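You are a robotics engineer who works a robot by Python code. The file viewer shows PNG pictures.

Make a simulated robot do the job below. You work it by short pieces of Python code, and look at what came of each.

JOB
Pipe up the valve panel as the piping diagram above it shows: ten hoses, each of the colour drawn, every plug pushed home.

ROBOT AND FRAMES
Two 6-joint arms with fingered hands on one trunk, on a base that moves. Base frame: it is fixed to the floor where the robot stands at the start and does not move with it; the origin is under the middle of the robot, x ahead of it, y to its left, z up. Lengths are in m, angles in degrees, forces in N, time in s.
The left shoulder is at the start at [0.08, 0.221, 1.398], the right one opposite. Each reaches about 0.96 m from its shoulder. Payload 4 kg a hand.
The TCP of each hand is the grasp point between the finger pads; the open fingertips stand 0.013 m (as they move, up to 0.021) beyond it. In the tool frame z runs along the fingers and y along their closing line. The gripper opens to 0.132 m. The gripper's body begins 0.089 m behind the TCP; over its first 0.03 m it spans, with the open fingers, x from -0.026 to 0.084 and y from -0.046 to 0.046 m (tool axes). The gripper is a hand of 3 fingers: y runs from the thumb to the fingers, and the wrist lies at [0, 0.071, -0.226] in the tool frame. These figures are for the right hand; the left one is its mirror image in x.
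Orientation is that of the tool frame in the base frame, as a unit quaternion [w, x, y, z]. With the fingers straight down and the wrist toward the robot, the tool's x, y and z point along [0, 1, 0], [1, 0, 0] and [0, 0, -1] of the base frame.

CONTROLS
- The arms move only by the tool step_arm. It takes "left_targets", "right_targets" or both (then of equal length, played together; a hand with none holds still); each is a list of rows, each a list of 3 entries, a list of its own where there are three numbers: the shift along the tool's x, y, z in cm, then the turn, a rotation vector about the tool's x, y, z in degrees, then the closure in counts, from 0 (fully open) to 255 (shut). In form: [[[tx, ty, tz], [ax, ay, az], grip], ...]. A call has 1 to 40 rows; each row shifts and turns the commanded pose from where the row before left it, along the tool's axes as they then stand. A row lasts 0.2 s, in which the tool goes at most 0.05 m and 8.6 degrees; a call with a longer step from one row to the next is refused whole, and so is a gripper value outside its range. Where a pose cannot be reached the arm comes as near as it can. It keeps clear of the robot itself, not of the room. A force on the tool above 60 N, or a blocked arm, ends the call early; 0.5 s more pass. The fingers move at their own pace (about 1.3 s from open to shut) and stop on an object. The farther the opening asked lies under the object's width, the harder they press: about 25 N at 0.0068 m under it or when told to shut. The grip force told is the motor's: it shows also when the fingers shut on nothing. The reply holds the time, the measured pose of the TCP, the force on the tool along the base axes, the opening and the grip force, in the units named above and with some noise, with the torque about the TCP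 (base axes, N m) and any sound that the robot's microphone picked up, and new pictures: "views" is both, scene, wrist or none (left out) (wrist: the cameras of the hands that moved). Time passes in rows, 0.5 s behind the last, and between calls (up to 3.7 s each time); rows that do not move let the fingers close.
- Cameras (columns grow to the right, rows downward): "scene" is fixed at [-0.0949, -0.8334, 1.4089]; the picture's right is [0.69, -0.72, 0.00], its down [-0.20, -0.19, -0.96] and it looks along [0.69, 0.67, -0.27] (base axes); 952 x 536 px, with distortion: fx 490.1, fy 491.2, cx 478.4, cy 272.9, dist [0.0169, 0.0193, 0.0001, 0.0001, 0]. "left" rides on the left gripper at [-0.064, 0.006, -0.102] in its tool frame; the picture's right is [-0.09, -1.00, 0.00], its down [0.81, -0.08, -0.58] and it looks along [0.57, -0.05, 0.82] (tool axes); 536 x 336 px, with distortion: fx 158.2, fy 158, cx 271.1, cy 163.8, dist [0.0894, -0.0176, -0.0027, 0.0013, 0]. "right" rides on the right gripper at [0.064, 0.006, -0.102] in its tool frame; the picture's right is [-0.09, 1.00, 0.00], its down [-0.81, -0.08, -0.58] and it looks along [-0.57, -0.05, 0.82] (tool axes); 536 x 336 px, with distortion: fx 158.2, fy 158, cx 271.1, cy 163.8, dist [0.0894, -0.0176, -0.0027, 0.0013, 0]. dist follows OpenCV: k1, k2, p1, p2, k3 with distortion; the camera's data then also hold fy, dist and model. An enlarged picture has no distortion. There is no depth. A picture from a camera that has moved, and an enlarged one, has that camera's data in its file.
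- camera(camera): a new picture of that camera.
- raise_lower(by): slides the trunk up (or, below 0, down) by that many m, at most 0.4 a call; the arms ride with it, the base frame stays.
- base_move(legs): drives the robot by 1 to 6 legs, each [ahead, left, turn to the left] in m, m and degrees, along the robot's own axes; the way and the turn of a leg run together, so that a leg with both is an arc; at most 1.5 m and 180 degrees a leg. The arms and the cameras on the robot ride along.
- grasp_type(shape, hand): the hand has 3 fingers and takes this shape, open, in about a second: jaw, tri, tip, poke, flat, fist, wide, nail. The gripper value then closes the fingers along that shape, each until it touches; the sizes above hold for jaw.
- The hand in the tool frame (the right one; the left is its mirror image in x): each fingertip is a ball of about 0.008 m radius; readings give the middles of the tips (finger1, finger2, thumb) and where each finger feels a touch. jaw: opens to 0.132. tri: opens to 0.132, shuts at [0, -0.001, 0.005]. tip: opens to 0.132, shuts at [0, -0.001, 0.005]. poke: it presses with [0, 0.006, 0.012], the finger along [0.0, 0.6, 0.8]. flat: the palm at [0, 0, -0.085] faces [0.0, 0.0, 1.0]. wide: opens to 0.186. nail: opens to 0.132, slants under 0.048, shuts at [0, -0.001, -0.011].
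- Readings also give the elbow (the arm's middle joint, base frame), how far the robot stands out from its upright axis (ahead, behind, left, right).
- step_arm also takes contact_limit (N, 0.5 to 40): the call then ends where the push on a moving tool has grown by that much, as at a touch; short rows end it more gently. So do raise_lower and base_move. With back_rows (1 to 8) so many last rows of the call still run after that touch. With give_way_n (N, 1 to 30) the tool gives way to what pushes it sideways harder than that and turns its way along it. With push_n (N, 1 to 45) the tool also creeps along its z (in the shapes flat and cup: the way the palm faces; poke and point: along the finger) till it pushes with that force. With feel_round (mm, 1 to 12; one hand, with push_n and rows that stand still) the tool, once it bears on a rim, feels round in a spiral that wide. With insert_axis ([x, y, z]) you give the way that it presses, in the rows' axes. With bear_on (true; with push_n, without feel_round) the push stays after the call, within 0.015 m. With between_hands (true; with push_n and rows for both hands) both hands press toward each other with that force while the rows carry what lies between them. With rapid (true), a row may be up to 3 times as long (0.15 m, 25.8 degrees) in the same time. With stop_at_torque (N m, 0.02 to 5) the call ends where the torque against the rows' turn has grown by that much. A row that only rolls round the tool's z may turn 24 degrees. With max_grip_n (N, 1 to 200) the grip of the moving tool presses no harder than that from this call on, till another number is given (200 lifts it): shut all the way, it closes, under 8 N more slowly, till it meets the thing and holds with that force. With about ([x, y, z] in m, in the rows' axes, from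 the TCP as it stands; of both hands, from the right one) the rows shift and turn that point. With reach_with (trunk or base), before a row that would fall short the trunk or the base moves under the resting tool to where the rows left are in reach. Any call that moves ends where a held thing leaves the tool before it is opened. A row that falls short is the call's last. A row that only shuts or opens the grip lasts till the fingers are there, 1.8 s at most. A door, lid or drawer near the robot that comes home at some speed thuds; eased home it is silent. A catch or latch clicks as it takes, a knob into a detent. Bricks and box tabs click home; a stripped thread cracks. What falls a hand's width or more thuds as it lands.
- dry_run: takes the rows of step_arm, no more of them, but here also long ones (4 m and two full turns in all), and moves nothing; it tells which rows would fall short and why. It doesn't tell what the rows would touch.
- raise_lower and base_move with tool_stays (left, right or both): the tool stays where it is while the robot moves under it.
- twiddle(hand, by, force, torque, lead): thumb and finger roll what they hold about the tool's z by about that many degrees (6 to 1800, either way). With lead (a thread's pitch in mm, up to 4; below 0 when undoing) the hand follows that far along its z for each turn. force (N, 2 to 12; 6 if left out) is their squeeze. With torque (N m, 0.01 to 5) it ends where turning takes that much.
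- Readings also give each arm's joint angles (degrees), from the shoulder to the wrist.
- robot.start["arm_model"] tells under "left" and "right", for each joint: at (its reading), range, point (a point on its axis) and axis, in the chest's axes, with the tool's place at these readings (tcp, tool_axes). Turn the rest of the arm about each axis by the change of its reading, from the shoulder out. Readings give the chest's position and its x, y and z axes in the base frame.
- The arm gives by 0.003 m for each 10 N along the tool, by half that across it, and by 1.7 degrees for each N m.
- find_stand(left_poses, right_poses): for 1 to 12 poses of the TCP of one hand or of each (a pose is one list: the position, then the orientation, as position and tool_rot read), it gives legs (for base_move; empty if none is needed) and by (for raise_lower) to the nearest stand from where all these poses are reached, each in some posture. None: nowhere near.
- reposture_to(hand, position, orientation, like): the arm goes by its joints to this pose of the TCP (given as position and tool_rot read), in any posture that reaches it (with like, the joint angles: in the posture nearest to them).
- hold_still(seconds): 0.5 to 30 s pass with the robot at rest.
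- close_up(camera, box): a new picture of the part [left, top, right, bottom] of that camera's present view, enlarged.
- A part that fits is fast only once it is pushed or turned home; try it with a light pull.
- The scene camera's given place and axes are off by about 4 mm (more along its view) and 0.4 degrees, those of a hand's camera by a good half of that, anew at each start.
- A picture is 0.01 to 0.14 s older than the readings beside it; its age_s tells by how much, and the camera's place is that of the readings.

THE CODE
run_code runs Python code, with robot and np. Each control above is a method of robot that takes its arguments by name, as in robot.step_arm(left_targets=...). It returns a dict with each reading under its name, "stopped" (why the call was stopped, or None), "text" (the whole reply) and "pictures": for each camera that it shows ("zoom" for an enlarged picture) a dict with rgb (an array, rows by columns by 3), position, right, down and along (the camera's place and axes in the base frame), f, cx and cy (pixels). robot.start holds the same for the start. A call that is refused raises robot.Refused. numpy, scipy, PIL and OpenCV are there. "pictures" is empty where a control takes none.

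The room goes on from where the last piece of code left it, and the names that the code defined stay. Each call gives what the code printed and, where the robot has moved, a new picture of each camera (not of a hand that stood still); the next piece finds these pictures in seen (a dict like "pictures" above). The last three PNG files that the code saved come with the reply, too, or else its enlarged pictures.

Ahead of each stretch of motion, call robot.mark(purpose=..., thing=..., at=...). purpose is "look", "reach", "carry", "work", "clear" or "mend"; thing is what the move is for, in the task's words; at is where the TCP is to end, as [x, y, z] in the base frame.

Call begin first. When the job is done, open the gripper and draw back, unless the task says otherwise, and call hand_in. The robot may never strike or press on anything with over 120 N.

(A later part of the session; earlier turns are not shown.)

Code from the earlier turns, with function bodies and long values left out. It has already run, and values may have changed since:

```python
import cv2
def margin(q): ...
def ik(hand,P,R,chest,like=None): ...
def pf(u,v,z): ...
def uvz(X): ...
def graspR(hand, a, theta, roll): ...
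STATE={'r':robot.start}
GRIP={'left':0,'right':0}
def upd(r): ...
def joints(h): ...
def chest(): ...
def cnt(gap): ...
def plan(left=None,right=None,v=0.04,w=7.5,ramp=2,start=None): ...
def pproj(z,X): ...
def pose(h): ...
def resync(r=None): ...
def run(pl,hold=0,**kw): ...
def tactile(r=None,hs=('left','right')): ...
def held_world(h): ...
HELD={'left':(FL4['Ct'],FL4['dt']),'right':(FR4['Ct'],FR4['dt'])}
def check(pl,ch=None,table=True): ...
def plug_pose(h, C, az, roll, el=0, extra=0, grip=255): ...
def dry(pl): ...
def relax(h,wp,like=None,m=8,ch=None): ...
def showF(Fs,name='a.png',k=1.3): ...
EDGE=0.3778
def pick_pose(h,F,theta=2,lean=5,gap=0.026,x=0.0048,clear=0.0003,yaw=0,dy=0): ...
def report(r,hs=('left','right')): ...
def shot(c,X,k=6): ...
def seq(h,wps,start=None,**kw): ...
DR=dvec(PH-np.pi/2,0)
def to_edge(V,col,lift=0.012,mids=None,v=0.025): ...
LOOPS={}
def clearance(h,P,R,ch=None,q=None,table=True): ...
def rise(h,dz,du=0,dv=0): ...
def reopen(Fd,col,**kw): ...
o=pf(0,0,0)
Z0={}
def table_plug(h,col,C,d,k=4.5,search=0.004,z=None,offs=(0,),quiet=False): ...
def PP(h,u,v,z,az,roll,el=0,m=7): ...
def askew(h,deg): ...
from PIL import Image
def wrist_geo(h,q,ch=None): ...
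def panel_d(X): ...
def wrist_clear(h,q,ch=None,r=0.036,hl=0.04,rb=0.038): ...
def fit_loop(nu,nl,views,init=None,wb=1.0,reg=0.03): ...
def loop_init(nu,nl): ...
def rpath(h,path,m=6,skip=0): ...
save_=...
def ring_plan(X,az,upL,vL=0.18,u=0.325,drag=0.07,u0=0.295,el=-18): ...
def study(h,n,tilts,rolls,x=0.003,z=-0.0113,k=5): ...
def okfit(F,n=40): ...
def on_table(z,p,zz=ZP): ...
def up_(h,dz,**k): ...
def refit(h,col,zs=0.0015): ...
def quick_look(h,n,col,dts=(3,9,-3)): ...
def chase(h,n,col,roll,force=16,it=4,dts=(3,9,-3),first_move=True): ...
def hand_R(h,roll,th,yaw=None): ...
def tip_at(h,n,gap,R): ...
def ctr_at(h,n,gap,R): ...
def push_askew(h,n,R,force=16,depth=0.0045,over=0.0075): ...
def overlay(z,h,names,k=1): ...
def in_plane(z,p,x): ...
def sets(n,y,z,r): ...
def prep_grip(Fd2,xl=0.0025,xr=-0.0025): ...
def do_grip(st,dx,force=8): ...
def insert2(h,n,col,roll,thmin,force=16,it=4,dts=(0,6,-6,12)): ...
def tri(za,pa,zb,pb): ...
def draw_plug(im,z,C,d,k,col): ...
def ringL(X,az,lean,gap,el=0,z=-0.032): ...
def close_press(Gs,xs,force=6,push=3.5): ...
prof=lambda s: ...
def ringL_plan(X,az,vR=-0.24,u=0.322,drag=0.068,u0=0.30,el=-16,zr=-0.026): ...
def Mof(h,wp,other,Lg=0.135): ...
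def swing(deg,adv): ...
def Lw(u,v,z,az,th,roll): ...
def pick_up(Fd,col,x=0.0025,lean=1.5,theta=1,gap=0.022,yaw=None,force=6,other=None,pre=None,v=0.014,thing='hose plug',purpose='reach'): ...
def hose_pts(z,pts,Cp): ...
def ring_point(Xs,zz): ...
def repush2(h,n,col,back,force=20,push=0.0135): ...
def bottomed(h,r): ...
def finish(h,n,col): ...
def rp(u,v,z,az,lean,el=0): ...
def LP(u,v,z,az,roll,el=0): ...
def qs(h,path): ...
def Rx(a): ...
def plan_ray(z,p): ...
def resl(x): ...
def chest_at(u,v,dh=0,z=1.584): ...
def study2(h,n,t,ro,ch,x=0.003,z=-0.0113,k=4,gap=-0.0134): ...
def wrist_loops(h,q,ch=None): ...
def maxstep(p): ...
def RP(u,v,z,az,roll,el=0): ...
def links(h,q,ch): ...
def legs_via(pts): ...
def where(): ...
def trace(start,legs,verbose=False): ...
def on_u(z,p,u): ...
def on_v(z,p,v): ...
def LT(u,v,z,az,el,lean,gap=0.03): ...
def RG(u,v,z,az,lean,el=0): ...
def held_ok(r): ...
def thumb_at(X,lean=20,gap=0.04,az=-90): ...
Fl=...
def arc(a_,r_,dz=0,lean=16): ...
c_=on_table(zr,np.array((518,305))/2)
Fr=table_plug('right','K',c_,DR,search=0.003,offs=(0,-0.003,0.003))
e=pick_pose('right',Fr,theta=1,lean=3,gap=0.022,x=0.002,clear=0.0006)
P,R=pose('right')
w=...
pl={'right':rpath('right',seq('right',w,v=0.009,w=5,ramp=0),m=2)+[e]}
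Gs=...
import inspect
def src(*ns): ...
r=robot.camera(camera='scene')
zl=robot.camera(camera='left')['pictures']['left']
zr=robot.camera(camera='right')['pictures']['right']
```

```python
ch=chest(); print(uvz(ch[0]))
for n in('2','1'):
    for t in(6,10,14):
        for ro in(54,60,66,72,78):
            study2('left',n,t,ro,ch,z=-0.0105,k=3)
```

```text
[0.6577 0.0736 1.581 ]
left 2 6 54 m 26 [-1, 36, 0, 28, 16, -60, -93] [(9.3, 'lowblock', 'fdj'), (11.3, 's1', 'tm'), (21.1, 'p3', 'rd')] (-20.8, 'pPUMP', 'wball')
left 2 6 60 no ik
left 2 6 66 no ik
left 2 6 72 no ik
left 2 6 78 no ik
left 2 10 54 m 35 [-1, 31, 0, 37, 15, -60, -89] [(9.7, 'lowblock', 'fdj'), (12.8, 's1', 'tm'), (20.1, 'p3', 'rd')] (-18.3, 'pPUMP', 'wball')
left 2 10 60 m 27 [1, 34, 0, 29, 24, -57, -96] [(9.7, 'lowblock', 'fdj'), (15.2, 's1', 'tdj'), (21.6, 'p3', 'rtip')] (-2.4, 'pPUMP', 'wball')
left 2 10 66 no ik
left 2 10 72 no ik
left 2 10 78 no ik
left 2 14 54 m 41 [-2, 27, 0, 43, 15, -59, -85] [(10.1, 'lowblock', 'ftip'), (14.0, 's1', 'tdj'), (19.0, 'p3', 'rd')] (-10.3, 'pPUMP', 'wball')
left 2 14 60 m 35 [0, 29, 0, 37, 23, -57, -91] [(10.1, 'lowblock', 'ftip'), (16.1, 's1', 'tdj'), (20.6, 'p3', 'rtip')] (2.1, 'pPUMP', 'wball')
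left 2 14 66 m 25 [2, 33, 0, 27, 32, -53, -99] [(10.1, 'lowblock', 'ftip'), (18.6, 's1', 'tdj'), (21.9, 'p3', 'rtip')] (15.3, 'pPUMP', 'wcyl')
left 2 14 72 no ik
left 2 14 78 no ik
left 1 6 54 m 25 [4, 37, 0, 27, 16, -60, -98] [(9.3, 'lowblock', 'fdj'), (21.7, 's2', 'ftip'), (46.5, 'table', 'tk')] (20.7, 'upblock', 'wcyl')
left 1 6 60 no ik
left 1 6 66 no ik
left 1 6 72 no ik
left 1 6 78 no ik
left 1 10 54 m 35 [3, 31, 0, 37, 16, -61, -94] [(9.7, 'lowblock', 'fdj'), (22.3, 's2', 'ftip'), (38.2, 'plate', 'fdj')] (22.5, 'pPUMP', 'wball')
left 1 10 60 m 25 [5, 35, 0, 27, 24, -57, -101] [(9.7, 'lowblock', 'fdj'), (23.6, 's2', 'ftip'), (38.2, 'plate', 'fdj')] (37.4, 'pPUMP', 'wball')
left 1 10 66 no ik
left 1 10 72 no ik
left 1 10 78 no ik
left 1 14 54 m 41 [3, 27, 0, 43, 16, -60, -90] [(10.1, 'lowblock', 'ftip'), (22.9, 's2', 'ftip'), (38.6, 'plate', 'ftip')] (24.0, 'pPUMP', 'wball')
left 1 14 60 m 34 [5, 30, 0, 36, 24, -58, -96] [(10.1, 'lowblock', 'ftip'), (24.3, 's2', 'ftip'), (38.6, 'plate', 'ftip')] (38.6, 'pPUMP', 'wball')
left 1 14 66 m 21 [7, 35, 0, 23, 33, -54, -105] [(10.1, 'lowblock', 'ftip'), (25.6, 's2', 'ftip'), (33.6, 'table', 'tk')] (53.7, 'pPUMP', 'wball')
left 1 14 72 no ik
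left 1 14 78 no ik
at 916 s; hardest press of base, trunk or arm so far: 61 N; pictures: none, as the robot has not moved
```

```python
for (u,v,hd,z) in[(0.658,0.073,0,1.581),(0.658,0.073,0,1.56),(0.658,0.073,0,1.54),(0.655,0.14,0,1.581),(0.655,0.14,0,1.555)]:
    ch=chest_at(u,v,hd,z); print('---',u,v,hd,z)
    for t,ro in[(8,64),(8,68),(10,64),(10,68),(12,64),(12,68)]: study2('left','2',t,ro,ch,z=-0.0105,k=2)
    for t,ro in[(2.5,5),(5,5),(2.5,0),(5,0)]: study2('right','GAUGE',t,ro,ch,z=-0.0108,k=3)
    for t,ro in[(2.5,5),(5,5),(2.5,0)]: study2('right','B1V',t,ro,ch,z=-0.0108,k=3)
```

```text
--- 0.658 0.073 0 1.581
left 2 8 64 no ik
left 2 8 68 no ik
left 2 10 64 no ik
left 2 10 68 no ik
left 2 12 64 m 19 [2, 37, 0, 21, 30, -52, -101] [(10.0, 'lowblock', 'fdj'), (17.3, 's1', 'tdj')] (9.7, 'pPUMP', 'wcyl')
left 2 12 68 no ik
right GAUGE 2.5 5 m 13 [-27, 44, 0, 45, -33, -102, -66] [(4.5, 'pB2V', 'tm'), (4.6, 'sB1P', 'fdj'), (5.1, 'pB1P', 'rm1')] (20.1, 'plate', 'wcyl')
right GAUGE 5 5 m 13 [-27, 42, 0, 49, -34, -102, -66] [(4.3, 'pB2V', 'tm'), (4.7, 'pB1P', 'rm1'), (4.9, 'sB1P', 'fdj')] (29.7, 'plate', 'wcyl')
right GAUGE 2.5 0 m 13 [-29, 47, 0, 39, -37, -102, -64] [(1.6, 'sB1P', 'fm1'), (1.7, 'pB1P', 'fm1'), (6.3, 'loopB1P', 'rm1')] (19.3, 'plate', 'wcyl')
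right GAUGE 5 0 m 13 [-29, 44, 0, 44, -38, -102, -64] [(1.5, 'pB1P', 'rm1'), (2.1, 'sB1P', 'fm1'), (5.7, 'loopB1P', 'rm1')] (29.0, 'plate', 'wcyl')
right B1V 2.5 5 no ik
right B1V 5 5 no ik
right B1V 2.5 0 no ik
--- 0.658 0.073 0 1.56
left 2 8 64 m 25 [2, 36, 0, 27, 28, -60, -100] [(9.5, 'lowblock', 'fdj'), (15.6, 's1', 'tp')] (7.3, 'pPUMP', 'wcyl')
left 2 8 68 no ik
left 2 10 64 m 31 [2, 33, 0, 33, 27, -61, -97] [(9.7, 'lowblock', 'fdj'), (16.8, 's1', 'tdj')] (8.0, 'pPUMP', 'wcyl')
left 2 10 68 m 21 [3, 37, 0, 23, 34, -57, -103] [(9.7, 'lowblock', 'fdj'), (18.2, 's1', 'tp')] (18.1, 'pPUMP', 'wcyl')
left 2 12 64 m 35 [2, 31, 0, 37, 27, -61, -95] [(10.0, 'lowblock', 'fdj'), (17.3, 's1', 'tdj')] (9.1, 'pPUMP', 'wcyl')
left 2 12 68 m 28 [3, 33, 0, 30, 33, -58, -100] [(10.0, 'lowblock', 'fdj'), (19.0, 's1', 'tdj')] (19.4, 'pPUMP', 'wcyl')
right GAUGE 2.5 5 m 10 [-27, 43, 0, 50, -33, -105, -69] [(4.5, 'pB2V', 'tm'), (4.6, 'sB1P', 'fdj'), (5.1, 'pB1P', 'rm1')] (20.9, 'plate', 'wcyl')
right GAUGE 5 5 m 10 [-27, 41, 0, 53, -34, -105, -68] [(4.3, 'pB2V', 'tm'), (4.7, 'pB1P', 'rm1'), (4.9, 'sB1P', 'fdj')] (30.6, 'plate', 'wcyl')
right GAUGE 2.5 0 m 9 [-29, 46, 0, 44, -37, -106, -67] [(1.6, 'sB1P', 'fm1'), (1.7, 'pB1P', 'fm1'), (6.3, 'loopB1P', 'rm1')] (20.2, 'plate', 'wcyl')
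right GAUGE 5 0 m 9 [-29, 44, 0, 48, -39, -106, -66] [(1.5, 'pB1P', 'rm1'), (2.1, 'sB1P', 'fm1'), (5.7, 'loopB1P', 'rm1')] (30.0, 'plate', 'wcyl')
right B1V 2.5 5 no ik
right B1V 5 5 no ik
right B1V 2.5 0 no ik
--- 0.658 0.073 0 1.54
left 2 8 64 m 37 [2, 32, 0, 39, 26, -66, -96] [(9.5, 'lowblock', 'fdj'), (15.6, 's1', 'tp')] (7.2, 'pPUMP', 'wcyl')
left 2 8 68 m 30 [4, 34, 0, 32, 31, -64, -101] [(9.5, 'lowblock', 'fdj'), (17.0, 's1', 'tp')] (17.5, 'pPUMP', 'wcyl')
left 2 10 64 m 40 [2, 30, 0, 42, 26, -66, -94] [(9.7, 'lowblock', 'fdj'), (16.8, 's1', 'tdj')] (7.7, 'pPUMP', 'wcyl')
left 2 10 68 m 35 [3, 32, 0, 37, 31, -64, -98] [(9.7, 'lowblock', 'fdj'), (18.2, 's1', 'tp')] (18.4, 'pPUMP', 'wcyl')
left 2 12 64 m 43 [2, 28, 0, 45, 26, -66, -92] [(10.0, 'lowblock', 'fdj'), (17.3, 's1', 'tdj')] (8.8, 'pPUMP', 'wcyl')
left 2 12 68 m 38 [3, 29, 0, 40, 31, -64, -96] [(10.0, 'lowblock', 'fdj'), (19.0, 's1', 'tdj')] (19.3, 'pPUMP', 'wcyl')
right GAUGE 2.5 5 m 7 [-27, 43, 0, 53, -34, -108, -71] [(4.5, 'pB2V', 'tm'), (4.6, 'sB1P', 'fdj'), (5.1, 'pB1P', 'rm1')] (21.8, 'plate', 'wcyl')
right GAUGE 5 5 m 7 [-27, 41, 0, 57, -35, -108, -70] [(4.3, 'pB2V', 'tm'), (4.7, 'pB1P', 'rm1'), (4.9, 'sB1P', 'fdj')] (31.5, 'plate', 'wcyl')
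right GAUGE 2.5 0 m 6 [-29, 45, 0, 48, -38, -109, -69] [(1.6, 'sB1P', 'fm1'), (1.7, 'pB1P', 'fm1'), (6.3, 'loopB1P', 'rm1')] (21.2, 'plate', 'wcyl')
right GAUGE 5 0 m 7 [-29, 43, 0, 52, -39, -108, -69] [(1.5, 'pB1P', 'rm1'), (2.1, 'sB1P', 'fm1'), (5.7, 'loopB1P', 'rm1')] (31.1, 'plate', 'wcyl')
right B1V 2.5 5 no ik
right B1V 5 5 no ik
right B1V 2.5 0 no ik
--- 0.655 0.14 0 1.581
left 2 8 64 no ik
left 2 8 68 no ik
left 2 10 64 no ik
left 2 10 68 no ik
left 2 12 64 m 21 [-5, 36, 0, 23, 29, -50, -93] [(10.0, 'lowblock', 'fdj'), (17.3, 's1', 'tdj')] (9.1, 'pPUMP', 'wcyl')
left 2 12 68 no ik
right GAUGE 2.5 5 m 11 [-21, 37, 0, 58, -34, -104, -74] [(4.5, 'pB2V', 'tm'), (4.6, 'sB1P', 'fdj'), (5.1, 'pB1P', 'rm1')] (23.7, 'plate', 'wcyl')
right GAUGE 5 5 m 12 [-22, 35, 0, 61, -35, -103, -73] [(4.3, 'pB2V', 'tm'), (4.7, 'pB1P', 'rm1'), (4.9, 'sB1P', 'fdj')] (33.3, 'plate', 'wcyl')
right GAUGE 2.5 0 m 11 [-23, 38, 0, 55, -39, -104, -73] [(1.6, 'sB1P', 'fm1'), (1.7, 'pB1P', 'fm1'), (6.3, 'loopB1P', 'rm1')] (23.0, 'plate', 'wcyl')
right GAUGE 5 0 m 11 [-23, 36, 0, 58, -40, -104, -72] [(1.5, 'pB1P', 'rm1'), (2.1, 'sB1P', 'fm1'), (5.7, 'loopB1P', 'rm1')] (32.7, 'plate', 'wcyl')
right B1V 2.5 5 m 16 [-31, 50, 0, 34, -32, -99, -60] [(4.5, 'pB1P', 'tm'), (4.6, 'sPUMP', 'fdj'), (5.1, 'pPUMP', 'rm1')] (17.8, 'plate', 'wcyl')
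right B1V 5 5 m 15 [-31, 47, 0, 39, -33, -100, -60] [(4.3, 'pB1P', 'tm'), (4.7, 'pPUMP', 'rm1'), (4.9, 'sPUMP', 'fdj')] (27.6, 'plate', 'wcyl')
right B1V 2.5 0 m 18 [-32, 57, 0, 20, -35, -97, -56] [(1.6, 'sPUMP', 'fm1'), (1.7, 'pPUMP', 'fm1'), (6.3, 'loopPUMP', 'rm1')] (16.6, 'plate', 'wcyl')
--- 0.655 0.14 0 1.555
left 2 8 64 m 30 [-5, 34, 0, 32, 27, -59, -92] [(9.5, 'lowblock', 'fdj'), (15.6, 's1', 'tp')] (7.3, 'pPUMP', 'wcyl')
left 2 8 68 m 22 [-4, 37, 0, 24, 33, -56, -98] [(9.5, 'lowblock', 'fdj'), (17.0, 's1', 'tp')] (17.4, 'pPUMP', 'wcyl')
left 2 10 64 m 34 [-5, 32, 0, 36, 26, -60, -90] [(9.7, 'lowblock', 'fdj'), (16.8, 's1', 'tdj')] (7.9, 'pPUMP', 'wcyl')
left 2 10 68 m 28 [-4, 34, 0, 30, 32, -57, -95] [(9.7, 'lowblock', 'fdj'), (18.2, 's1', 'tp')] (18.3, 'pPUMP', 'wcyl')
left 2 12 64 m 38 [-5, 30, 0, 40, 26, -59, -87] [(10.0, 'lowblock', 'fdj'), (17.3, 's1', 'tdj')] (9.0, 'pPUMP', 'wcyl')
left 2 12 68 m 33 [-4, 31, 0, 35, 32, -57, -92] [(10.0, 'lowblock', 'fdj'), (19.0, 's1', 'tdj')] (18.6, 'pPUMP', 'wcyl')
right GAUGE 2.5 5 m 8 [-21, 37, 0, 62, -35, -107, -77] [(4.5, 'pB2V', 'tm'), (4.6, 'sB1P', 'fdj'), (5.1, 'pB1P', 'rm1')] (25.0, 'plate', 'wcyl')
right GAUGE 5 5 m 8 [-22, 35, 0, 65, -36, -107, -76] [(4.3, 'pB2V', 'tm'), (4.7, 'pB1P', 'rm1'), (4.9, 'sB1P', 'fdj')] (34.6, 'plate', 'wcyl')
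right GAUGE 2.5 0 m 7 [-23, 38, 0, 59, -40, -108, -76] [(1.6, 'sB1P', 'fm1'), (1.7, 'pB1P', 'fm1'), (6.3, 'loopB1P', 'rm1')] (24.5, 'plate', 'wcyl')
right GAUGE 5 0 m 8 [-23, 36, 0, 62, -40, -107, -75] [(1.5, 'pB1P', 'rm1'), (2.1, 'sB1P', 'fm1'), (5.7, 'loopB1P', 'rm1')] (34.2, 'plate', 'wcyl')
right B1V 2.5 5 m 11 [-31, 49, 0, 41, -32, -104, -63] [(4.5, 'pB1P', 'tm'), (4.6, 'sPUMP', 'fdj'), (5.1, 'pPUMP', 'rm1')] (18.8, 'plate', 'wcyl')
right B1V 5 5 m 10 [-31, 46, 0, 45, -33, -105, -63] [(4.3, 'pB1P', 'tm'), (4.7, 'pPUMP', 'rm1'), (4.9, 'sPUMP', 'fdj')] (28.5, 'plate', 'wcyl')
right B1V 2.5 0 m 11 [-32, 52, 0, 33, -36, -104, -61] [(1.6, 'sPUMP', 'fm1'), (1.7, 'pPUMP', 'fm1'), (6.3, 'loopPUMP', 'rm1')] (18.0, 'plate', 'wcyl')
at 916 s; hardest press of base, trunk or arm so far: 61 N; pictures: none, as the robot has not moved
```

```python
robot.mark(purpose='reach',thing='black hose plugs',at=pose('left')[0].round(3).tolist())
ok=close_press(Gs,{'left':0.002,'right':-0.002},force=6); print(ok)
G2=[refit(h,'K') for h in('left','right')]; showF(G2,'m2.png')
```

```text
t 918.2 stopped None chest z 1.5809 ['left_mean force: [-0.63, -0.43, 2.61]', 'right_mean force: [-0.63, 0.58, 3.18]', 'hardest press of base, trunk or arm so far: 61 N']
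  left uvz [0.3268 0.2795 0.8493] F [-0.6, -0.1, 1.1] M [0.01, 0.0, 0.0] gap 0.0114 gf 5.8 q [-4, -7, 0, 82, 0, -112, 2]
  right uvz [ 0.2898 -0.2002  0.8483] F [-1.3, 0.2, 1.5] M [0.01, 0.0, -0.02] gap 0.0116 gf 6.6 q [9, -1, 0, 75, -3, -112, -3]
  left gf 5.8 gap 0.0114 touch [[-0.0112, 0.0068, -0.0107], [0.0106, 0.0056, -0.0112], [-0.001, -0.0079, -0.0103]]
  right gf 6.6 gap 0.0116 touch [[0.0107, 0.007, -0.011], [-0.0109, 0.0063, -0.0114], [0.0008, -0.0076, -0.0104]]
[[[-0.0121, 0.0129, -0.011], [0.0112, 0.0119, -0.0108], [-0.0005, -0.0141, -0.0132]], [[0.0118, 0.0131, -0.0115], [-0.012, 0.0138, -0.0112], [-0.0007, -0.014, -0.0128]]]
True
left [ 2.2 -0.3 -7.3] tilt 0.9 yaw -1.4 rms 0.50 [60]
right [-2.9  0.1 -8.1] tilt -0.0 yaw 0.4 rms 0.73 [62]
at 918 s; hardest press of base, trunk or arm so far: 61 N; pictures: scene, right, left, m2.png
```

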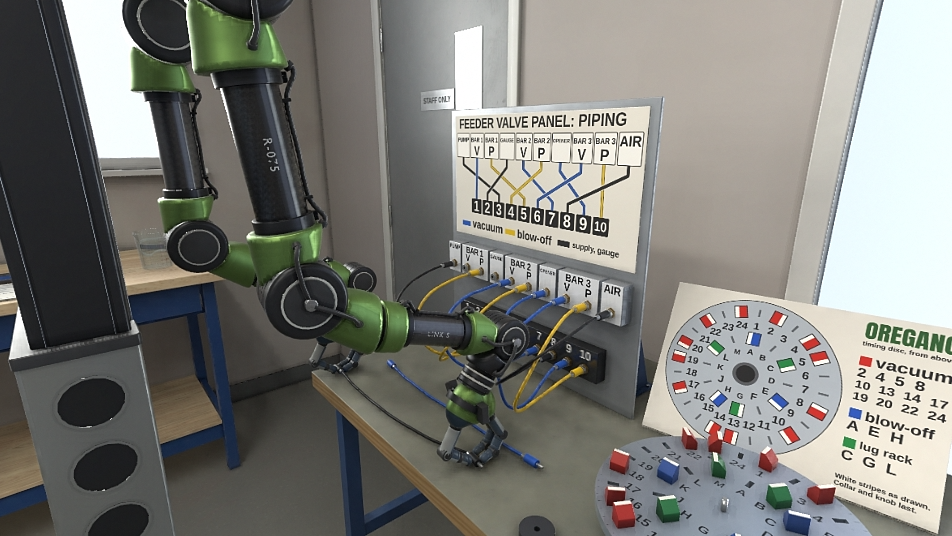

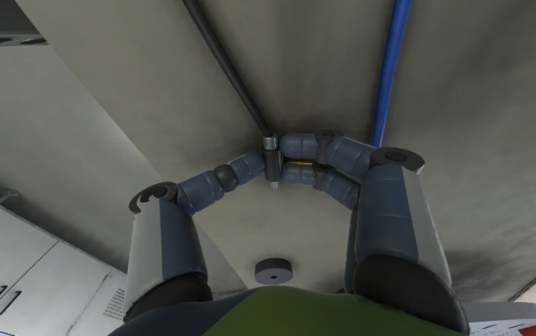

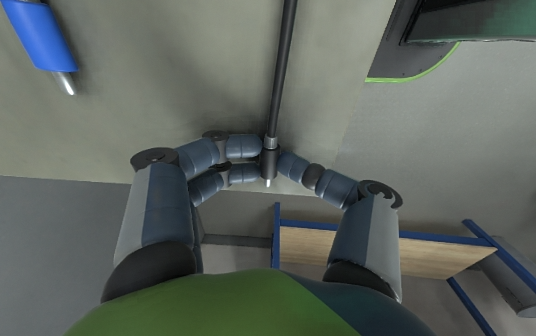

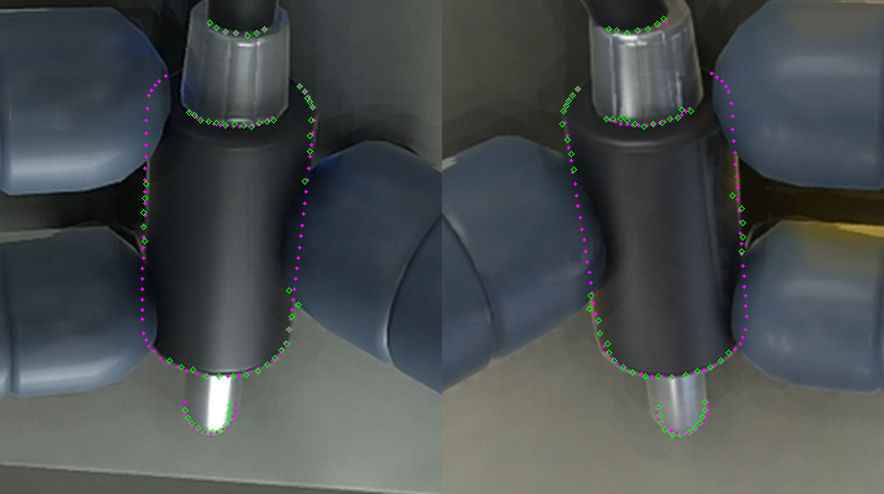

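```python
Fd=to_edge({'left':0.28,'right':0.28-0.487},'K',lift=0.005)
if Fd: showF(list(Fd.values()),'m2.png')
```

```text
left rows 6 min margin 3 at 0 jump 6 end q [ -9. -26.   0.  98.   0. -88.  11.] clear [(2.6, 'table', 'ttip', 0), (59.9, 'loopPUMP', 'wrist', 0), (108.8, 'loopB1P', 'wrist', 0), (173.1, 'pPUMP', 'wrist', 0)]
right rows 6 min margin 4 at 0 jump 7 end q [ 14. -25.   0.  98.  -6. -87. -10.] clear [(1.6, 'table', 'ttip', 0), (19.4, 'loopAIR', 'wrist', 0), (27.6, 'loopB3P', 'wrist', 0), (49.4, 'loopB3V', 'wrist', 0)]
hands apart 0.303
t 920.1 stopped None chest z 1.5809 ['hardest press of base, trunk or arm so far: 61 N']
  left uvz [0.3737 0.2786 0.8515] F [0.1, -0.1, -0.9] M [-0.01, 0.01, 0.0] gap 0.0113 gf 5.4 q [-10, -26, 0, 98, 0, -88, 12]
  right uvz [ 0.3732 -0.204   0.8505] F [-0.6, 0.3, 0.3] M [0.0, 0.01, 0.0] gap 0.0103 gf 6.1 q [14, -26, 0, 98, -6, -87, -10]
  err left [-0.2  0.3  0.1] mm 0.30 deg
  err right [0.4 0.6 0.1] mm 0.34 deg
  left gf 5.4 gap 0.0113 touch [[-0.0109, 0.0066, -0.0115], [0.011, 0.0062, -0.0106], [0.0001, -0.0081, -0.0124]]
  right gf 6.1 gap 0.0103 touch [[0.0107, 0.0069, -0.011], [-0.0113, 0.0071, -0.0101], [0.0003, -0.0069, -0.0121]]
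left table plug [0.3771 0.2806 0.8575] az 93.8 moved [-0.3  0.6  0. ] tool [ 2.4 -0.6 -6.8] [56] rms 0.54
right table plug [ 0.3761 -0.2065  0.8576] az -93.0 moved [0.8 0.4 0.1] tool [-3.   0.3 -7.4] [61] rms 0.56
at 920 s; hardest press of base, trunk or arm so far: 61 N; pictures: scene, right, left, m2.png
```

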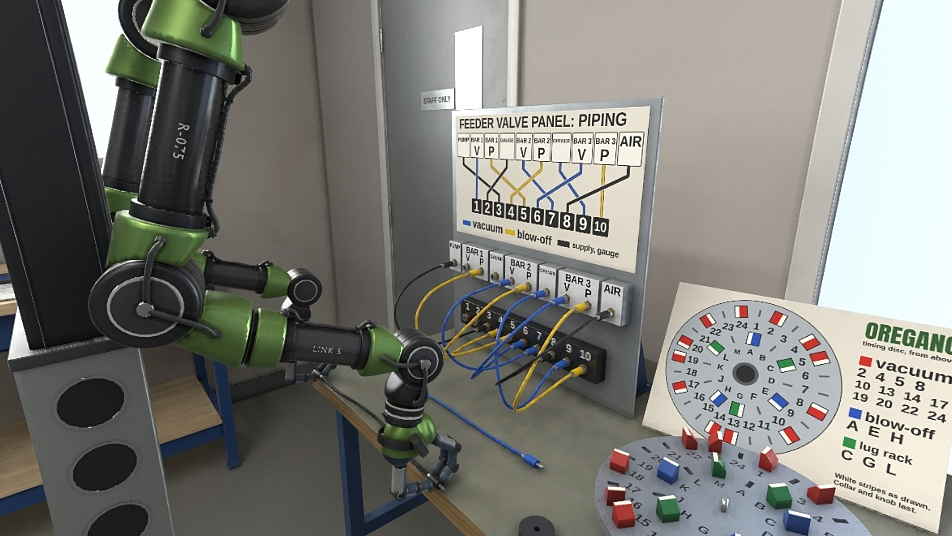

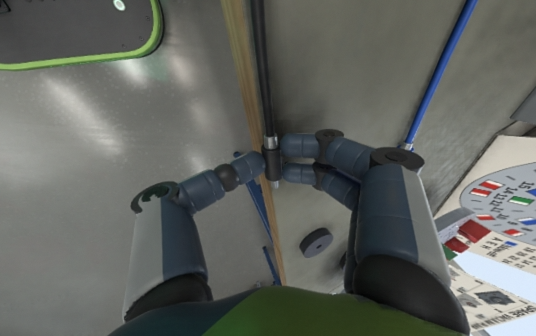

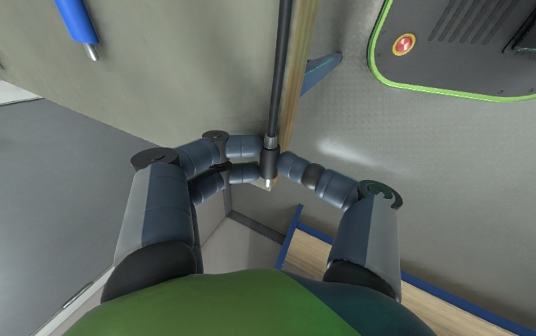

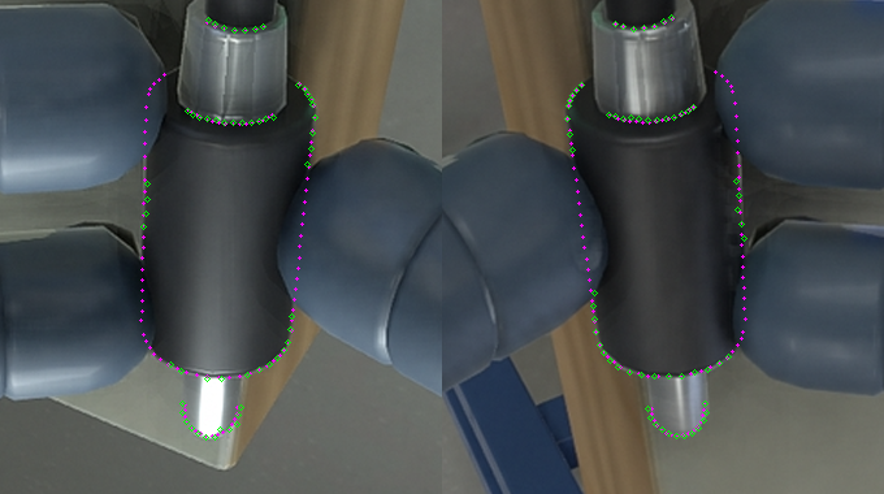

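```python
Fd2=reopen(Fd,'K',x=0.0028,theta={'left':8.5,'right':5},z={'left':-0.0102,'right':-0.0108},lean=26)
showF(list(Fd2.values()),'m2.png')
for h,F in Fd2.items(): print(h,(F['Ct']*1000).round(1),F['dt'].round(3),okfit(F))
```

```text
t 922.7 stopped None chest z 1.5812 ['hardest press of base, trunk or arm so far: 61 N']
  left uvz [0.372  0.28   0.8482] F [0.3, 1.2, 0.8] M [0.0, -0.01, 0.0] gap 0.02 gf 0.1 q [-16, -26, 0, 97, -1, -86, 24]
  right uvz [ 0.3718 -0.2055  0.8472] F [-0.5, -0.4, 0.3] M [0.0, 0.0, 0.01] gap 0.0195 gf 0.1 q [13, -26, 0, 97, -6, -84, -6]
  err left [-0.2  0.5  0.2] mm 0.27 deg
  err right [-0.3 -0.5 -0.4] mm 0.40 deg
left table plug [0.3799 0.2797 0.8574] az 95.8 moved [-3.8 -0.5 -0.1] tool [  1.9  -3.1 -11.6] [85] rms 0.74
right table plug [ 0.3744 -0.2068  0.8575] az -92.8 moved [ 1.8 -0.5 -0.1] tool [ -2.3   2.2 -10.2] [85] rms 0.49
left [  1.9  -3.1 -11.6] [ 0.989 -0.034  0.142] True
right [ -2.3   2.2 -10.2] [-0.997  0.005  0.083] True
at 923 s; hardest press of base, trunk or arm so far: 61 N; pictures: scene, right, left, m2.png
```

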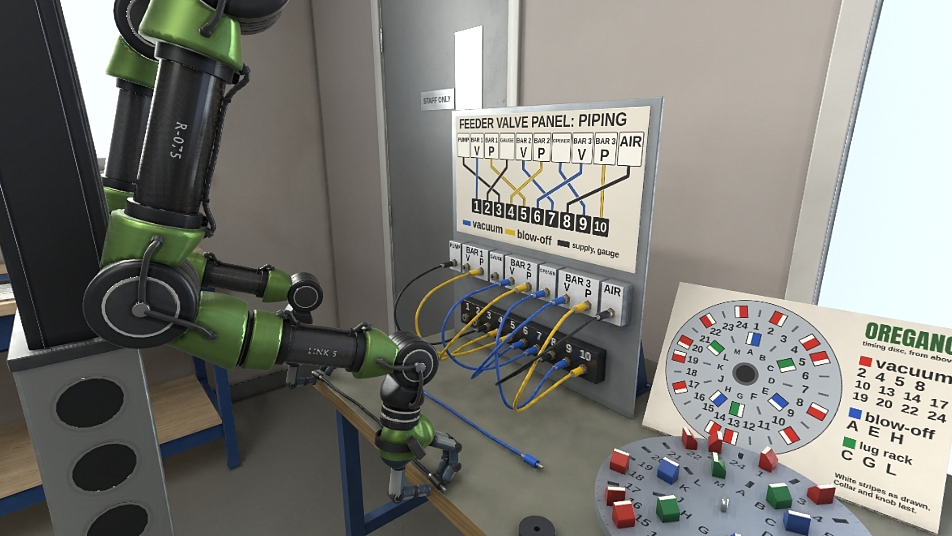

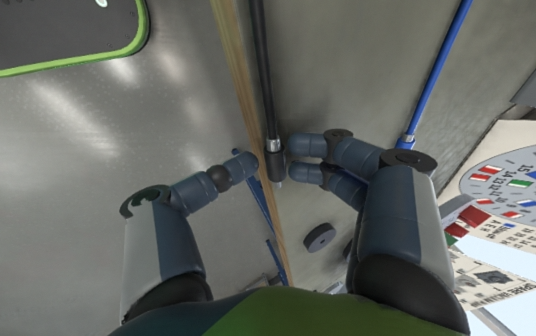

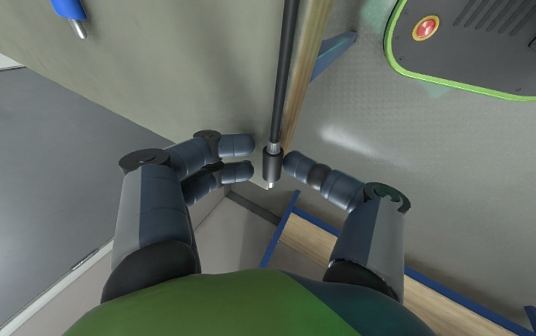

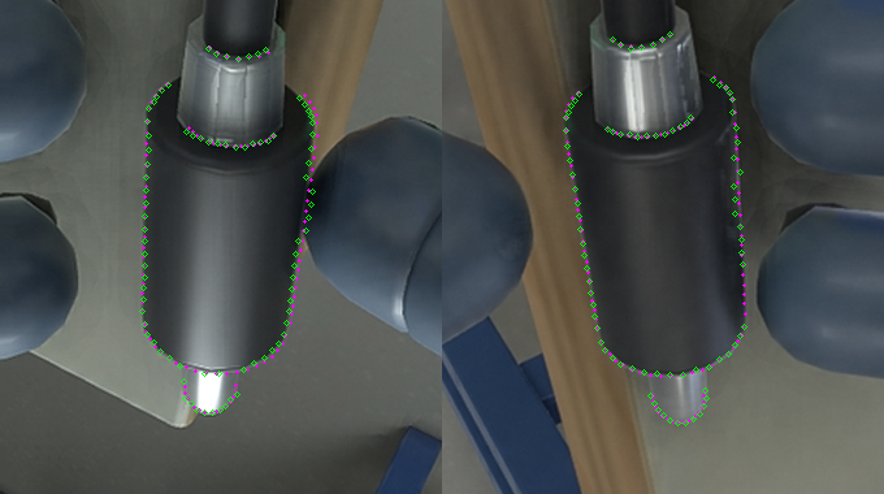

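```python
st,dx=prep_grip(Fd2,0.003,-0.003)
dx['left']=0.0; st['left']=pose('left')
ok=do_grip(st,dx,force=6.5); print(ok)
for h in('left','right'): HELD[h]=(np.r_[HELD[h][0][0],0,-0.0105],HELD[h][1])
G2=[refit(h,'K') for h in('left','right')]; showF(G2,'m2.png'); report(STATE['r'],['left','right'])
```

```text
left gf 6.9 gap 0.0106 touch [[-0.0108, 0.008, -0.0118], [0.0107, 0.0068, -0.0111], [-0.0008, -0.0072, -0.0127]]
  right gf 6.3 gap 0.0118 touch [[0.0098, 0.0084, -0.0121], [-0.0115, 0.0067, -0.01], [0.0, -0.0072, -0.0128]]
True
left [ 3.8  0.5 -9.2] tilt 6.0 yaw -1.1 rms 0.67 [62]
right [ -3.8   0.4 -10.3] tilt 3.0 yaw -1.6 rms 0.49 [63]
t 924.1 stopped None chest z 1.5812 ['left_mean force: [-0.04, 0.42, 0.22]', 'right_mean force: [-0.21, -0.47, -0.17]', 'hardest press of base, trunk or arm so far: 61 N']
  left uvz [0.372  0.28   0.8482] F [0.0, 0.1, -0.8] M [-0.03, 0.01, 0.02] gap 0.0106 gf 6.9 q [-16, -26, 0, 97, -1, -86, 24]
  right uvz [ 0.3717 -0.2048  0.8471] F [-0.8, 0.1, -0.4] M [-0.03, -0.02, 0.01] gap 0.0118 gf 6.3 q [13, -26, 0, 97, -6, -84, -6]
at 924 s; hardest press of base, trunk or arm so far: 61 N; pictures: scene, right, left, m2.png
```

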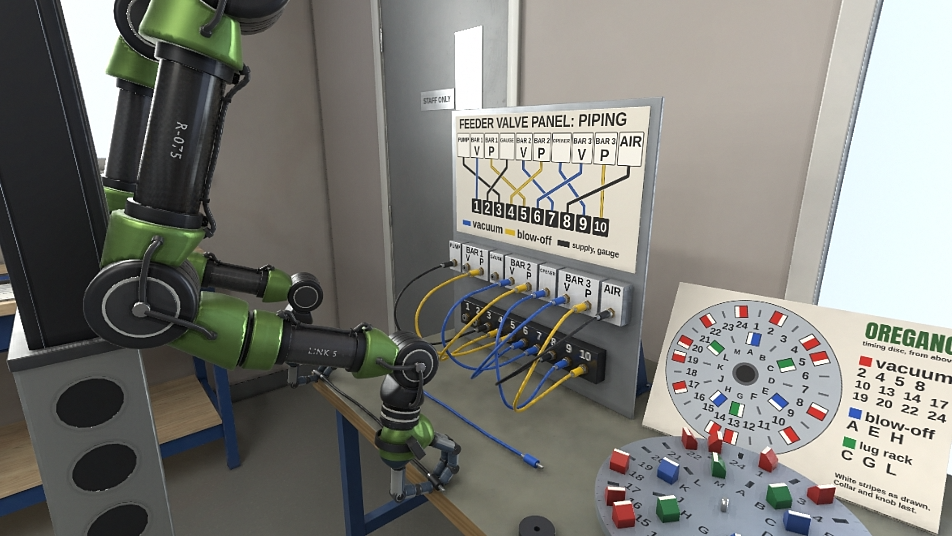

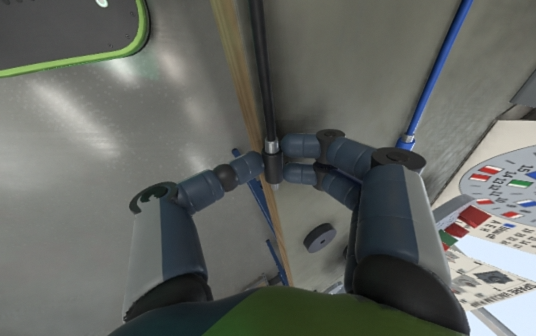

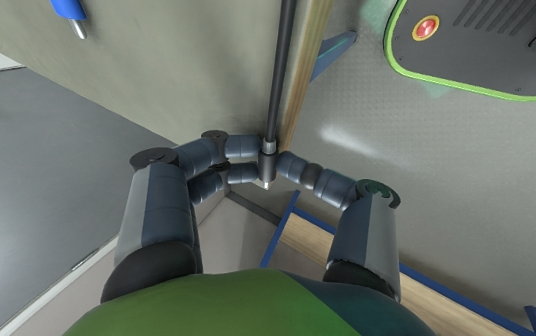

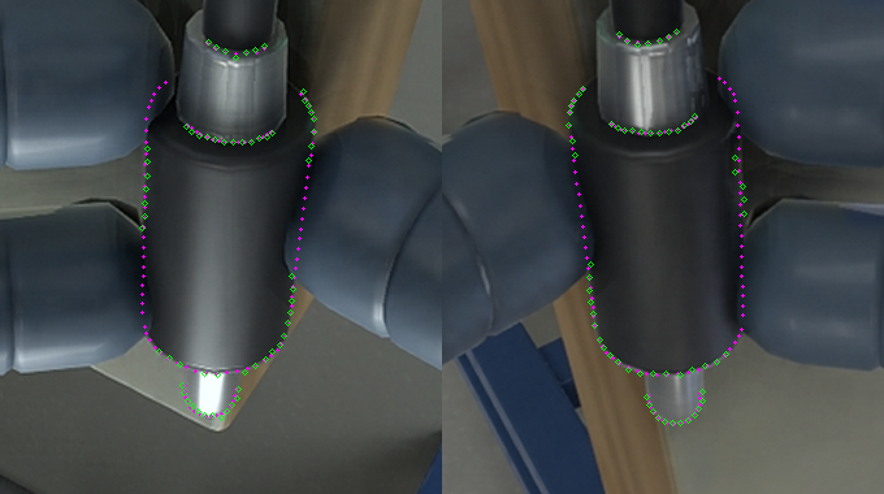

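```python
T={h:table_plug(h,'K',*held_world(h),search=0.002) for h in('left','right')}
for h in T: print(T[h]['dt'].round(3), HELD[h][0].round(4))
print(LOOPS['PUMP'][::3].round(3))
print({k:(L[L[:,0].argmax()].round(3).tolist(),L[L[:,2].argmin()].round(3).tolist()) for k,L in LOOPS.items()})
z=robot.close_up(camera='scene',box=[360,230,620,430])['pictures']['zoom']; save_(z,'m1.png',1.5)
```

```text
left table plug [0.3762 0.2816 0.8575] az 95.8 moved [-0.3 -0.6  0.5] tool [ 3.3  0.4 -9.8] [58] rms 0.62
right table plug [ 0.3763 -0.2069  0.8575] az -95.0 moved [-0.1  0.6  0.7] tool [ -3.2   0.5 -11.1] [61] rms 0.47
[ 0.993 -0.02   0.114] [ 0.0038  0.0005 -0.0092]
[-0.997 -0.03   0.065] [-0.0038  0.0004 -0.0103]
[[0.034 0.11  0.935]
 [0.067 0.116 0.928]
 [0.099 0.125 0.921]
 [0.13  0.139 0.916]
 [0.158 0.159 0.917]
 [0.18  0.183 0.926]
 [0.191 0.209 0.945]
 [0.191 0.233 0.97 ]
 [0.179 0.25  0.996]
 [0.157 0.26  1.021]
 [0.129 0.263 1.04 ]
 [0.099 0.262 1.056]
 [0.067 0.257 1.067]
 [0.034 0.252 1.075]]
{'B3P': ([0.201, -0.216, 0.956], [0.138, -0.185, 0.897]), 'OPEN': ([0.189, -0.149, 0.946], [0.122, -0.158, 0.885]), 'AIR': ([0.2, -0.178, 0.978], [0.113, -0.108, 0.925]), 'B2V': ([0.208, -0.004, 0.982], [0.134, -0.05, 0.923]), 'B3V': ([0.198, -0.096, 0.956], [0.131, -0.031, 0.908]), 'B1P': ([0.201, 0.108, 0.964], [0.144, 0.046, 0.921]), 'B2P': ([0.202, 0.012, 0.961], [0.144, 0.068, 0.912]), 'PUMP': ([0.193, 0.218, 0.953], [0.14, 0.145, 0.916])}
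at 924 s; hardest press of base, trunk or arm so far: 61 N; pictures: m1.png
```

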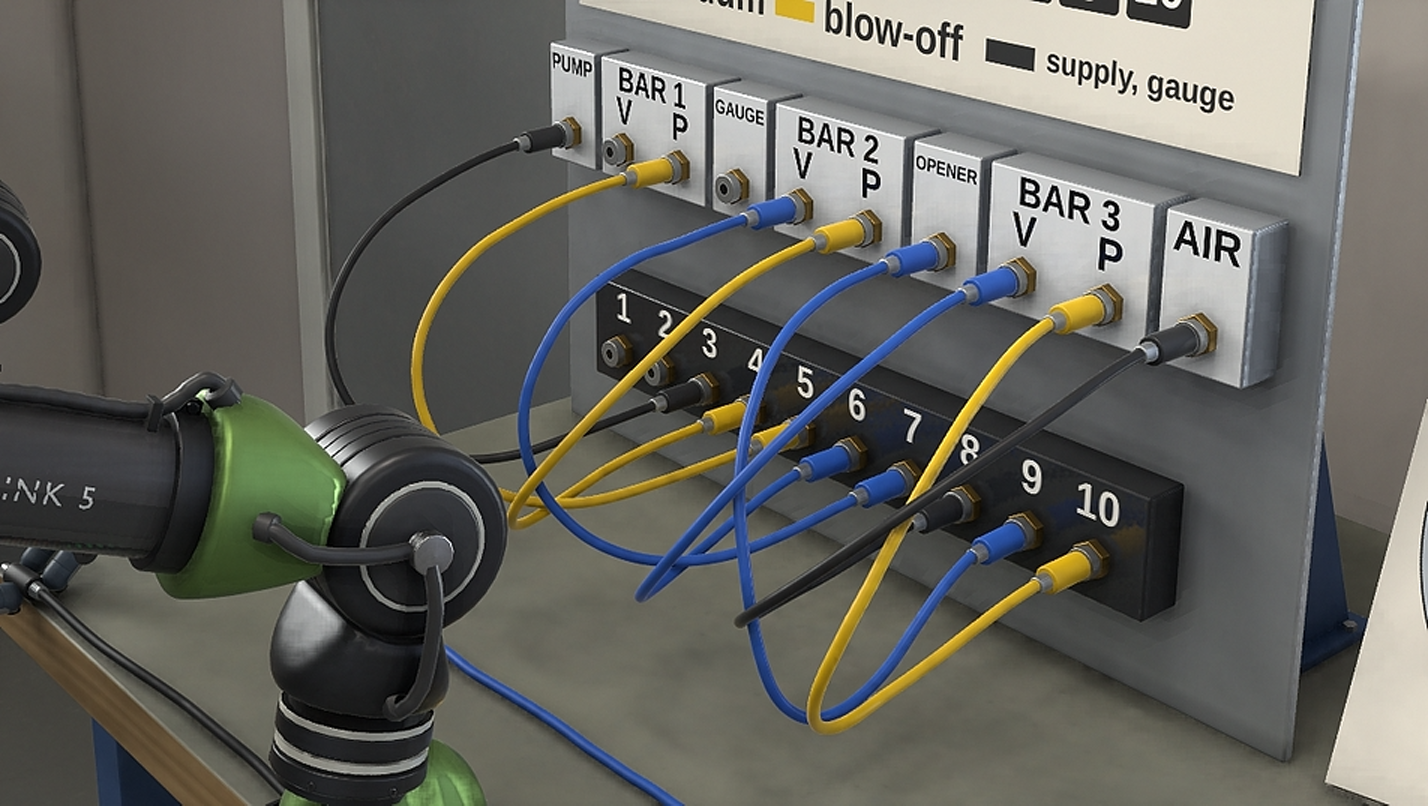

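```python
HELD['left']=(np.array([0.0035,0.0004,-0.0097]),HELD['left'][1]); HELD['right']=(np.array([-0.0034,0.0004,-0.0108]),HELD['right'][1]); Z0['left']=-0.0097; Z0['right']=-0.0108
chL=(chest()[0]-[0,0,0.03],chest()[1])
def PPc(h,u,v,z,az,roll,el=0,ch=None,m=7): return relax(h,plug_pose(h,pf(u,v,z),az,roll,el=el),m=m,ch=ch)
def one(h,w,ch):
    q=ik(h,w[0],w[1],ch,joints(h))
    if q is None: print('no ik'); return
    print(uvz(w[0]).round(3),'m',round(margin(q)),q.round(0).astype(int).tolist(),clearance(h,w[0],w[1],ch,q)[:3],[ (float(a),b) for a,b in wrist_loops(h,q,ch)])
for a in[(0.345,0.285,0.91,84,27,10),(0.275,0.30,0.915,64,30,10),(0.275,0.30,0.915,64,38,10),(0.20,0.30,0.915,42,42,8),(0.20,0.30,0.915,42,50,8),(0.20,0.28,0.915,42,50,8),(0.14,0.27,0.915,25,52,5),(0.14,0.25,0.915,25,58,5),(0.09,0.21,0.925,10,62,2),(0.07,0.18,0.93,4,66,0)]:
    print(a); one('left',PPc('left',*a,ch=chL),chL)
R2=hand_R('left',67,10); one('left',tip_at('left','2',0.02,R2),chL); one('left',tip_at('left','2',0.008,R2),chL); one('left',tip_at('left','2',-0.0134,R2),chL)
one('right',PPc('right',0.324,-0.126,0.885,-108,20,6,ch=chL),chL)
```

```text
(0.345, 0.285, 0.91, 84, 27, 10)
[0.341 0.284 0.901] m 14 [-19, -25, 0, 110, -12, -101, 16] [(46.4, 'table', 'ttip'), (108.9, 'loopPUMP', 'rk'), (159.9, 'loopB1P', 'rk')] [(190.0, 'PUMP'), (202.4, 'B1P')]
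(0.275, 0.3, 0.915, 64, 30, 10)
[0.271 0.297 0.906] m 24 [-8, -21, 0, 107, -18, -91, -15] [(50.7, 'table', 'ttip'), (58.4, 'loopPUMP', 'rk'), (133.3, 'loopB1P', 'rk')] [(149.7, 'PUMP'), (180.1, 'B1P')]
(0.275, 0.3, 0.915, 64, 38, 10)
[0.27  0.297 0.907] m 35 [-5, -25, 0, 108, -15, -80, -16] [(44.5, 'table', 'tk'), (66.3, 'loopPUMP', 'rk'), (138.5, 'loopB1P', 'rk')] [(165.9, 'PUMP'), (203.3, 'B1P')]
(0.2, 0.3, 0.915, 42, 42, 8)
[0.197 0.294 0.907] m 41 [7, -14, 0, 100, -6, -74, -52] [(18.9, 'loopPUMP', 'rk'), (44.5, 'table', 'tm'), (121.3, 'loopB1P', 'rk')] [(118.0, 'PUMP'), (190.6, 'B1P')]
(0.2, 0.3, 0.915, 42, 50, 8)
[0.196 0.294 0.908] m 48 [13, -15, 0, 99, 2, -67, -59] [(27.0, 'loopPUMP', 'rk'), (37.8, 'table', 'tm'), (127.7, 'loopB1P', 'rk')] [(132.2, 'PUMP'), (209.9, 'B1P')]
(0.2, 0.28, 0.915, 42, 50, 8)
[0.196 0.274 0.908] m 48 [8, -16, 0, 99, 1, -67, -54] [(13.7, 'loopPUMP', 'fk'), (31.0, 'table', 'tk'), (108.9, 'loopB1P', 'rk')] [(121.4, 'PUMP'), (193.2, 'B1P')]
(0.14, 0.27, 0.915, 25, 52, 5)
[0.138 0.262 0.908] m 44 [12, -2, 0, 86, 10, -71, -76] [(11.7, 'loopPUMP', 'rp'), (29.0, 'table', 'tk'), (103.3, 'loopB1P', 'rk')] [(81.1, 'PUMP'), (181.8, 'B1P')]
(0.14, 0.25, 0.915, 25, 58, 5)
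[0.138 0.242 0.909] m 47 [11, -3, 0, 84, 16, -68, -78] [(2.9, 'loopPUMP', 'rp'), (21.9, 'table', 'tk'), (90.2, 'loopB1P', 'rk')] [(74.6, 'PUMP'), (175.7, 'B1P')]
(0.09, 0.21, 0.925, 10, 62, 2)
[0.091 0.201 0.92 ] m 43 [8, 12, 0, 67, 23, -72, -91] [(10.9, 'loopPUMP', 'cam'), (28.0, 'table', 'tk'), (72.4, 'loopB1P', 'rk')] [(37.5, 'PUMP'), (151.5, 'B1P')]
(0.07, 0.18, 0.93, 4, 66, 0)
[0.072 0.171 0.926] m 43 [6, 19, 0, 55, 27, -72, -96] [(14.4, 'loopPUMP', 'cam'), (29.1, 'table', 'tk'), (55.1, 's1', 'ftip')] [(22.1, 'PUMP'), (135.8, 'B1P')]
[0.048 0.143 0.93 ] m 47 [3, 23, 0, 49, 29, -67, -96] [(-3.5, 'loopPUMP', 'flange2'), (24.6, 'pPUMP', 'wrist'), (28.3, 'p3', 'ftip')] [(3.2, 'PUMP'), (112.5, 'B1P')]
[0.036 0.143 0.93 ] m 42 [3, 26, 0, 44, 30, -66, -97] [(-0.7, 'loopPUMP', 'flange2'), (17.5, 'pPUMP', 'wrist'), (18.8, 's2', 'ftip')] [(6.7, 'PUMP'), (114.1, 'B1P')]
[0.015 0.143 0.93 ] m 32 [3, 32, 0, 34, 31, -62, -99] [(-1.4, 's2', 'ftip'), (4.6, 'loopPUMP', 'wrist'), (8.5, 'pPUMP', 'wrist')] [(8.9, 'PUMP'), (117.4, 'B1P')]
[ 0.32  -0.125  0.874] m 9 [-13, -16, 0, 100, 3, -106, 33] [(22.5, 'table', 'ttip'), (71.1, 'loopB3V', 'rk'), (79.2, 'loopAIR', 'fk')] [(126.4, 'B3V'), (129.3, 'OPEN')]
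at 924 s; hardest press of base, trunk or arm so far: 61 N; pictures: none, as the robot has not moved
```

```python
wl=[rise('left',0.012,0.001,-0.002),PP('left',0.345,0.285,0.915,84,27,10),PP('left',0.275,0.30,0.945,64,34,10)]
wr=[rise('right',0.012,0.001,0.002),PP('right',0.35,-0.17,0.897,-100,23,6),PP('right',0.324,-0.125,0.915,-108,20,6)]
pl=plan(left=wl,right=wr,v=0.025,w=6); check(pl); print([maxstep(p) for p in pl.values()])
if dry(pl):
    robot.mark(purpose='carry',thing='black hose to socket 2',at=tip_at('left','2',0.008,R2)[0].round(3).tolist())
    r=run(pl,max_grip_n=6.5); tactile()
    if not r['stopped']:
        r=upd(robot.raise_lower(by=-0.032)); resync(); report(r,['left','right']); tactile()
        G2=[refit(h,'K') for h in('left','right')]; showF(G2,'m2.png')
```

```text
left rows 9 min margin 18 at 4 jump 9 end q [ -6. -23.   0. 108. -16. -86. -15.] clear [(4.3, 'table', 'rtip', 0), (64.6, 'loopPUMP', 'rm1', 9), (131.7, 'loopB1P', 'rk', 9), (217.0, 'pPUMP', 'fk', 9)]
right rows 9 min margin 9 at 8 jump 9 end q [ -13.  -15.    0.  100.    3. -106.   33.] clear [(4.0, 'table', 'ttip', 0), (66.0, 'loopB3V', 'rk', 9), (75.3, 'loopAIR', 'fk', 9), (79.0, 'loopOPEN', 'rk', 9)]
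hands apart 0.234
[(np.float64(5.721103199430741), np.float64(0.023051078579918338)), (np.float64(3.0678331481978254), np.float64(0.021294752280573395))]
t 927.1 stopped None chest z 1.5806 ['hardest press of base, trunk or arm so far: 61 N']
  left uvz [0.2716 0.2961 0.9351] F [0.3, -0.5, 0.5] M [0.04, -0.02, -0.02] gap 0.0103 gf 6.1 q [-7, -24, 0, 108, -17, -86, -14]
  right uvz [ 0.3201 -0.1243  0.904 ] F [0.4, -0.7, -0.1] M [-0.02, -0.01, 0.01] gap 0.0118 gf 6.6 q [-14, -16, 0, 100, 3, -106, 33]
  err left [-0.9 -0.7 -1. ] mm 0.29 deg
  err right [ 0.3  0.1 -0.3] mm 0.18 deg
  left gf 6.1 gap 0.0103 touch [[-0.0115, 0.0068, -0.0092], [0.0109, 0.0074, -0.0114], [0.0001, -0.0075, -0.0122]]
  right gf 6.6 gap 0.0118 touch [[0.0101, 0.0085, -0.0104], [-0.0116, 0.0073, -0.0099], [0.0001, -0.0074, -0.0125]]
t 928.4 stopped None chest z 1.5503 ['hardest press of base, trunk or arm so far: 61 N']
  left uvz [0.2723 0.296  0.9031] F [-0.2, 0.9, 0.6] M [-0.01, 0.03, -0.02] gap 0.0102 gf 6.8 q [-7, -24, 0, 108, -17, -86, -14]
  right uvz [ 0.3212 -0.1243  0.8725] F [0.0, -0.6, -0.7] M [0.0, -0.02, 0.0] gap 0.0118 gf 6.2 q [-13, -16, 0, 100, 3, -106, 33]
  left gf 6.8 gap 0.0102 touch [[-0.0108, 0.0066, -0.0114], [0.0114, 0.0069, -0.011], [-0.0002, -0.0075, -0.0115]]
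  right gf 6.2 gap 0.0118 touch [[0.0098, 0.0078, -0.0115], [-0.0113, 0.0073, -0.0099], [0.0003, -0.0075, -0.0133]]
left [ 4.4 -0.1 -8. ] tilt 4.5 yaw 0.8 rms 0.50 [59]
right [ -3.8   0.1 -10.4] tilt 4.0 yaw -2.0 rms 0.31 [64]
at 930 s; hardest press of base, trunk or arm so far: 61 N; pictures: scene, right, left, m2.png
```

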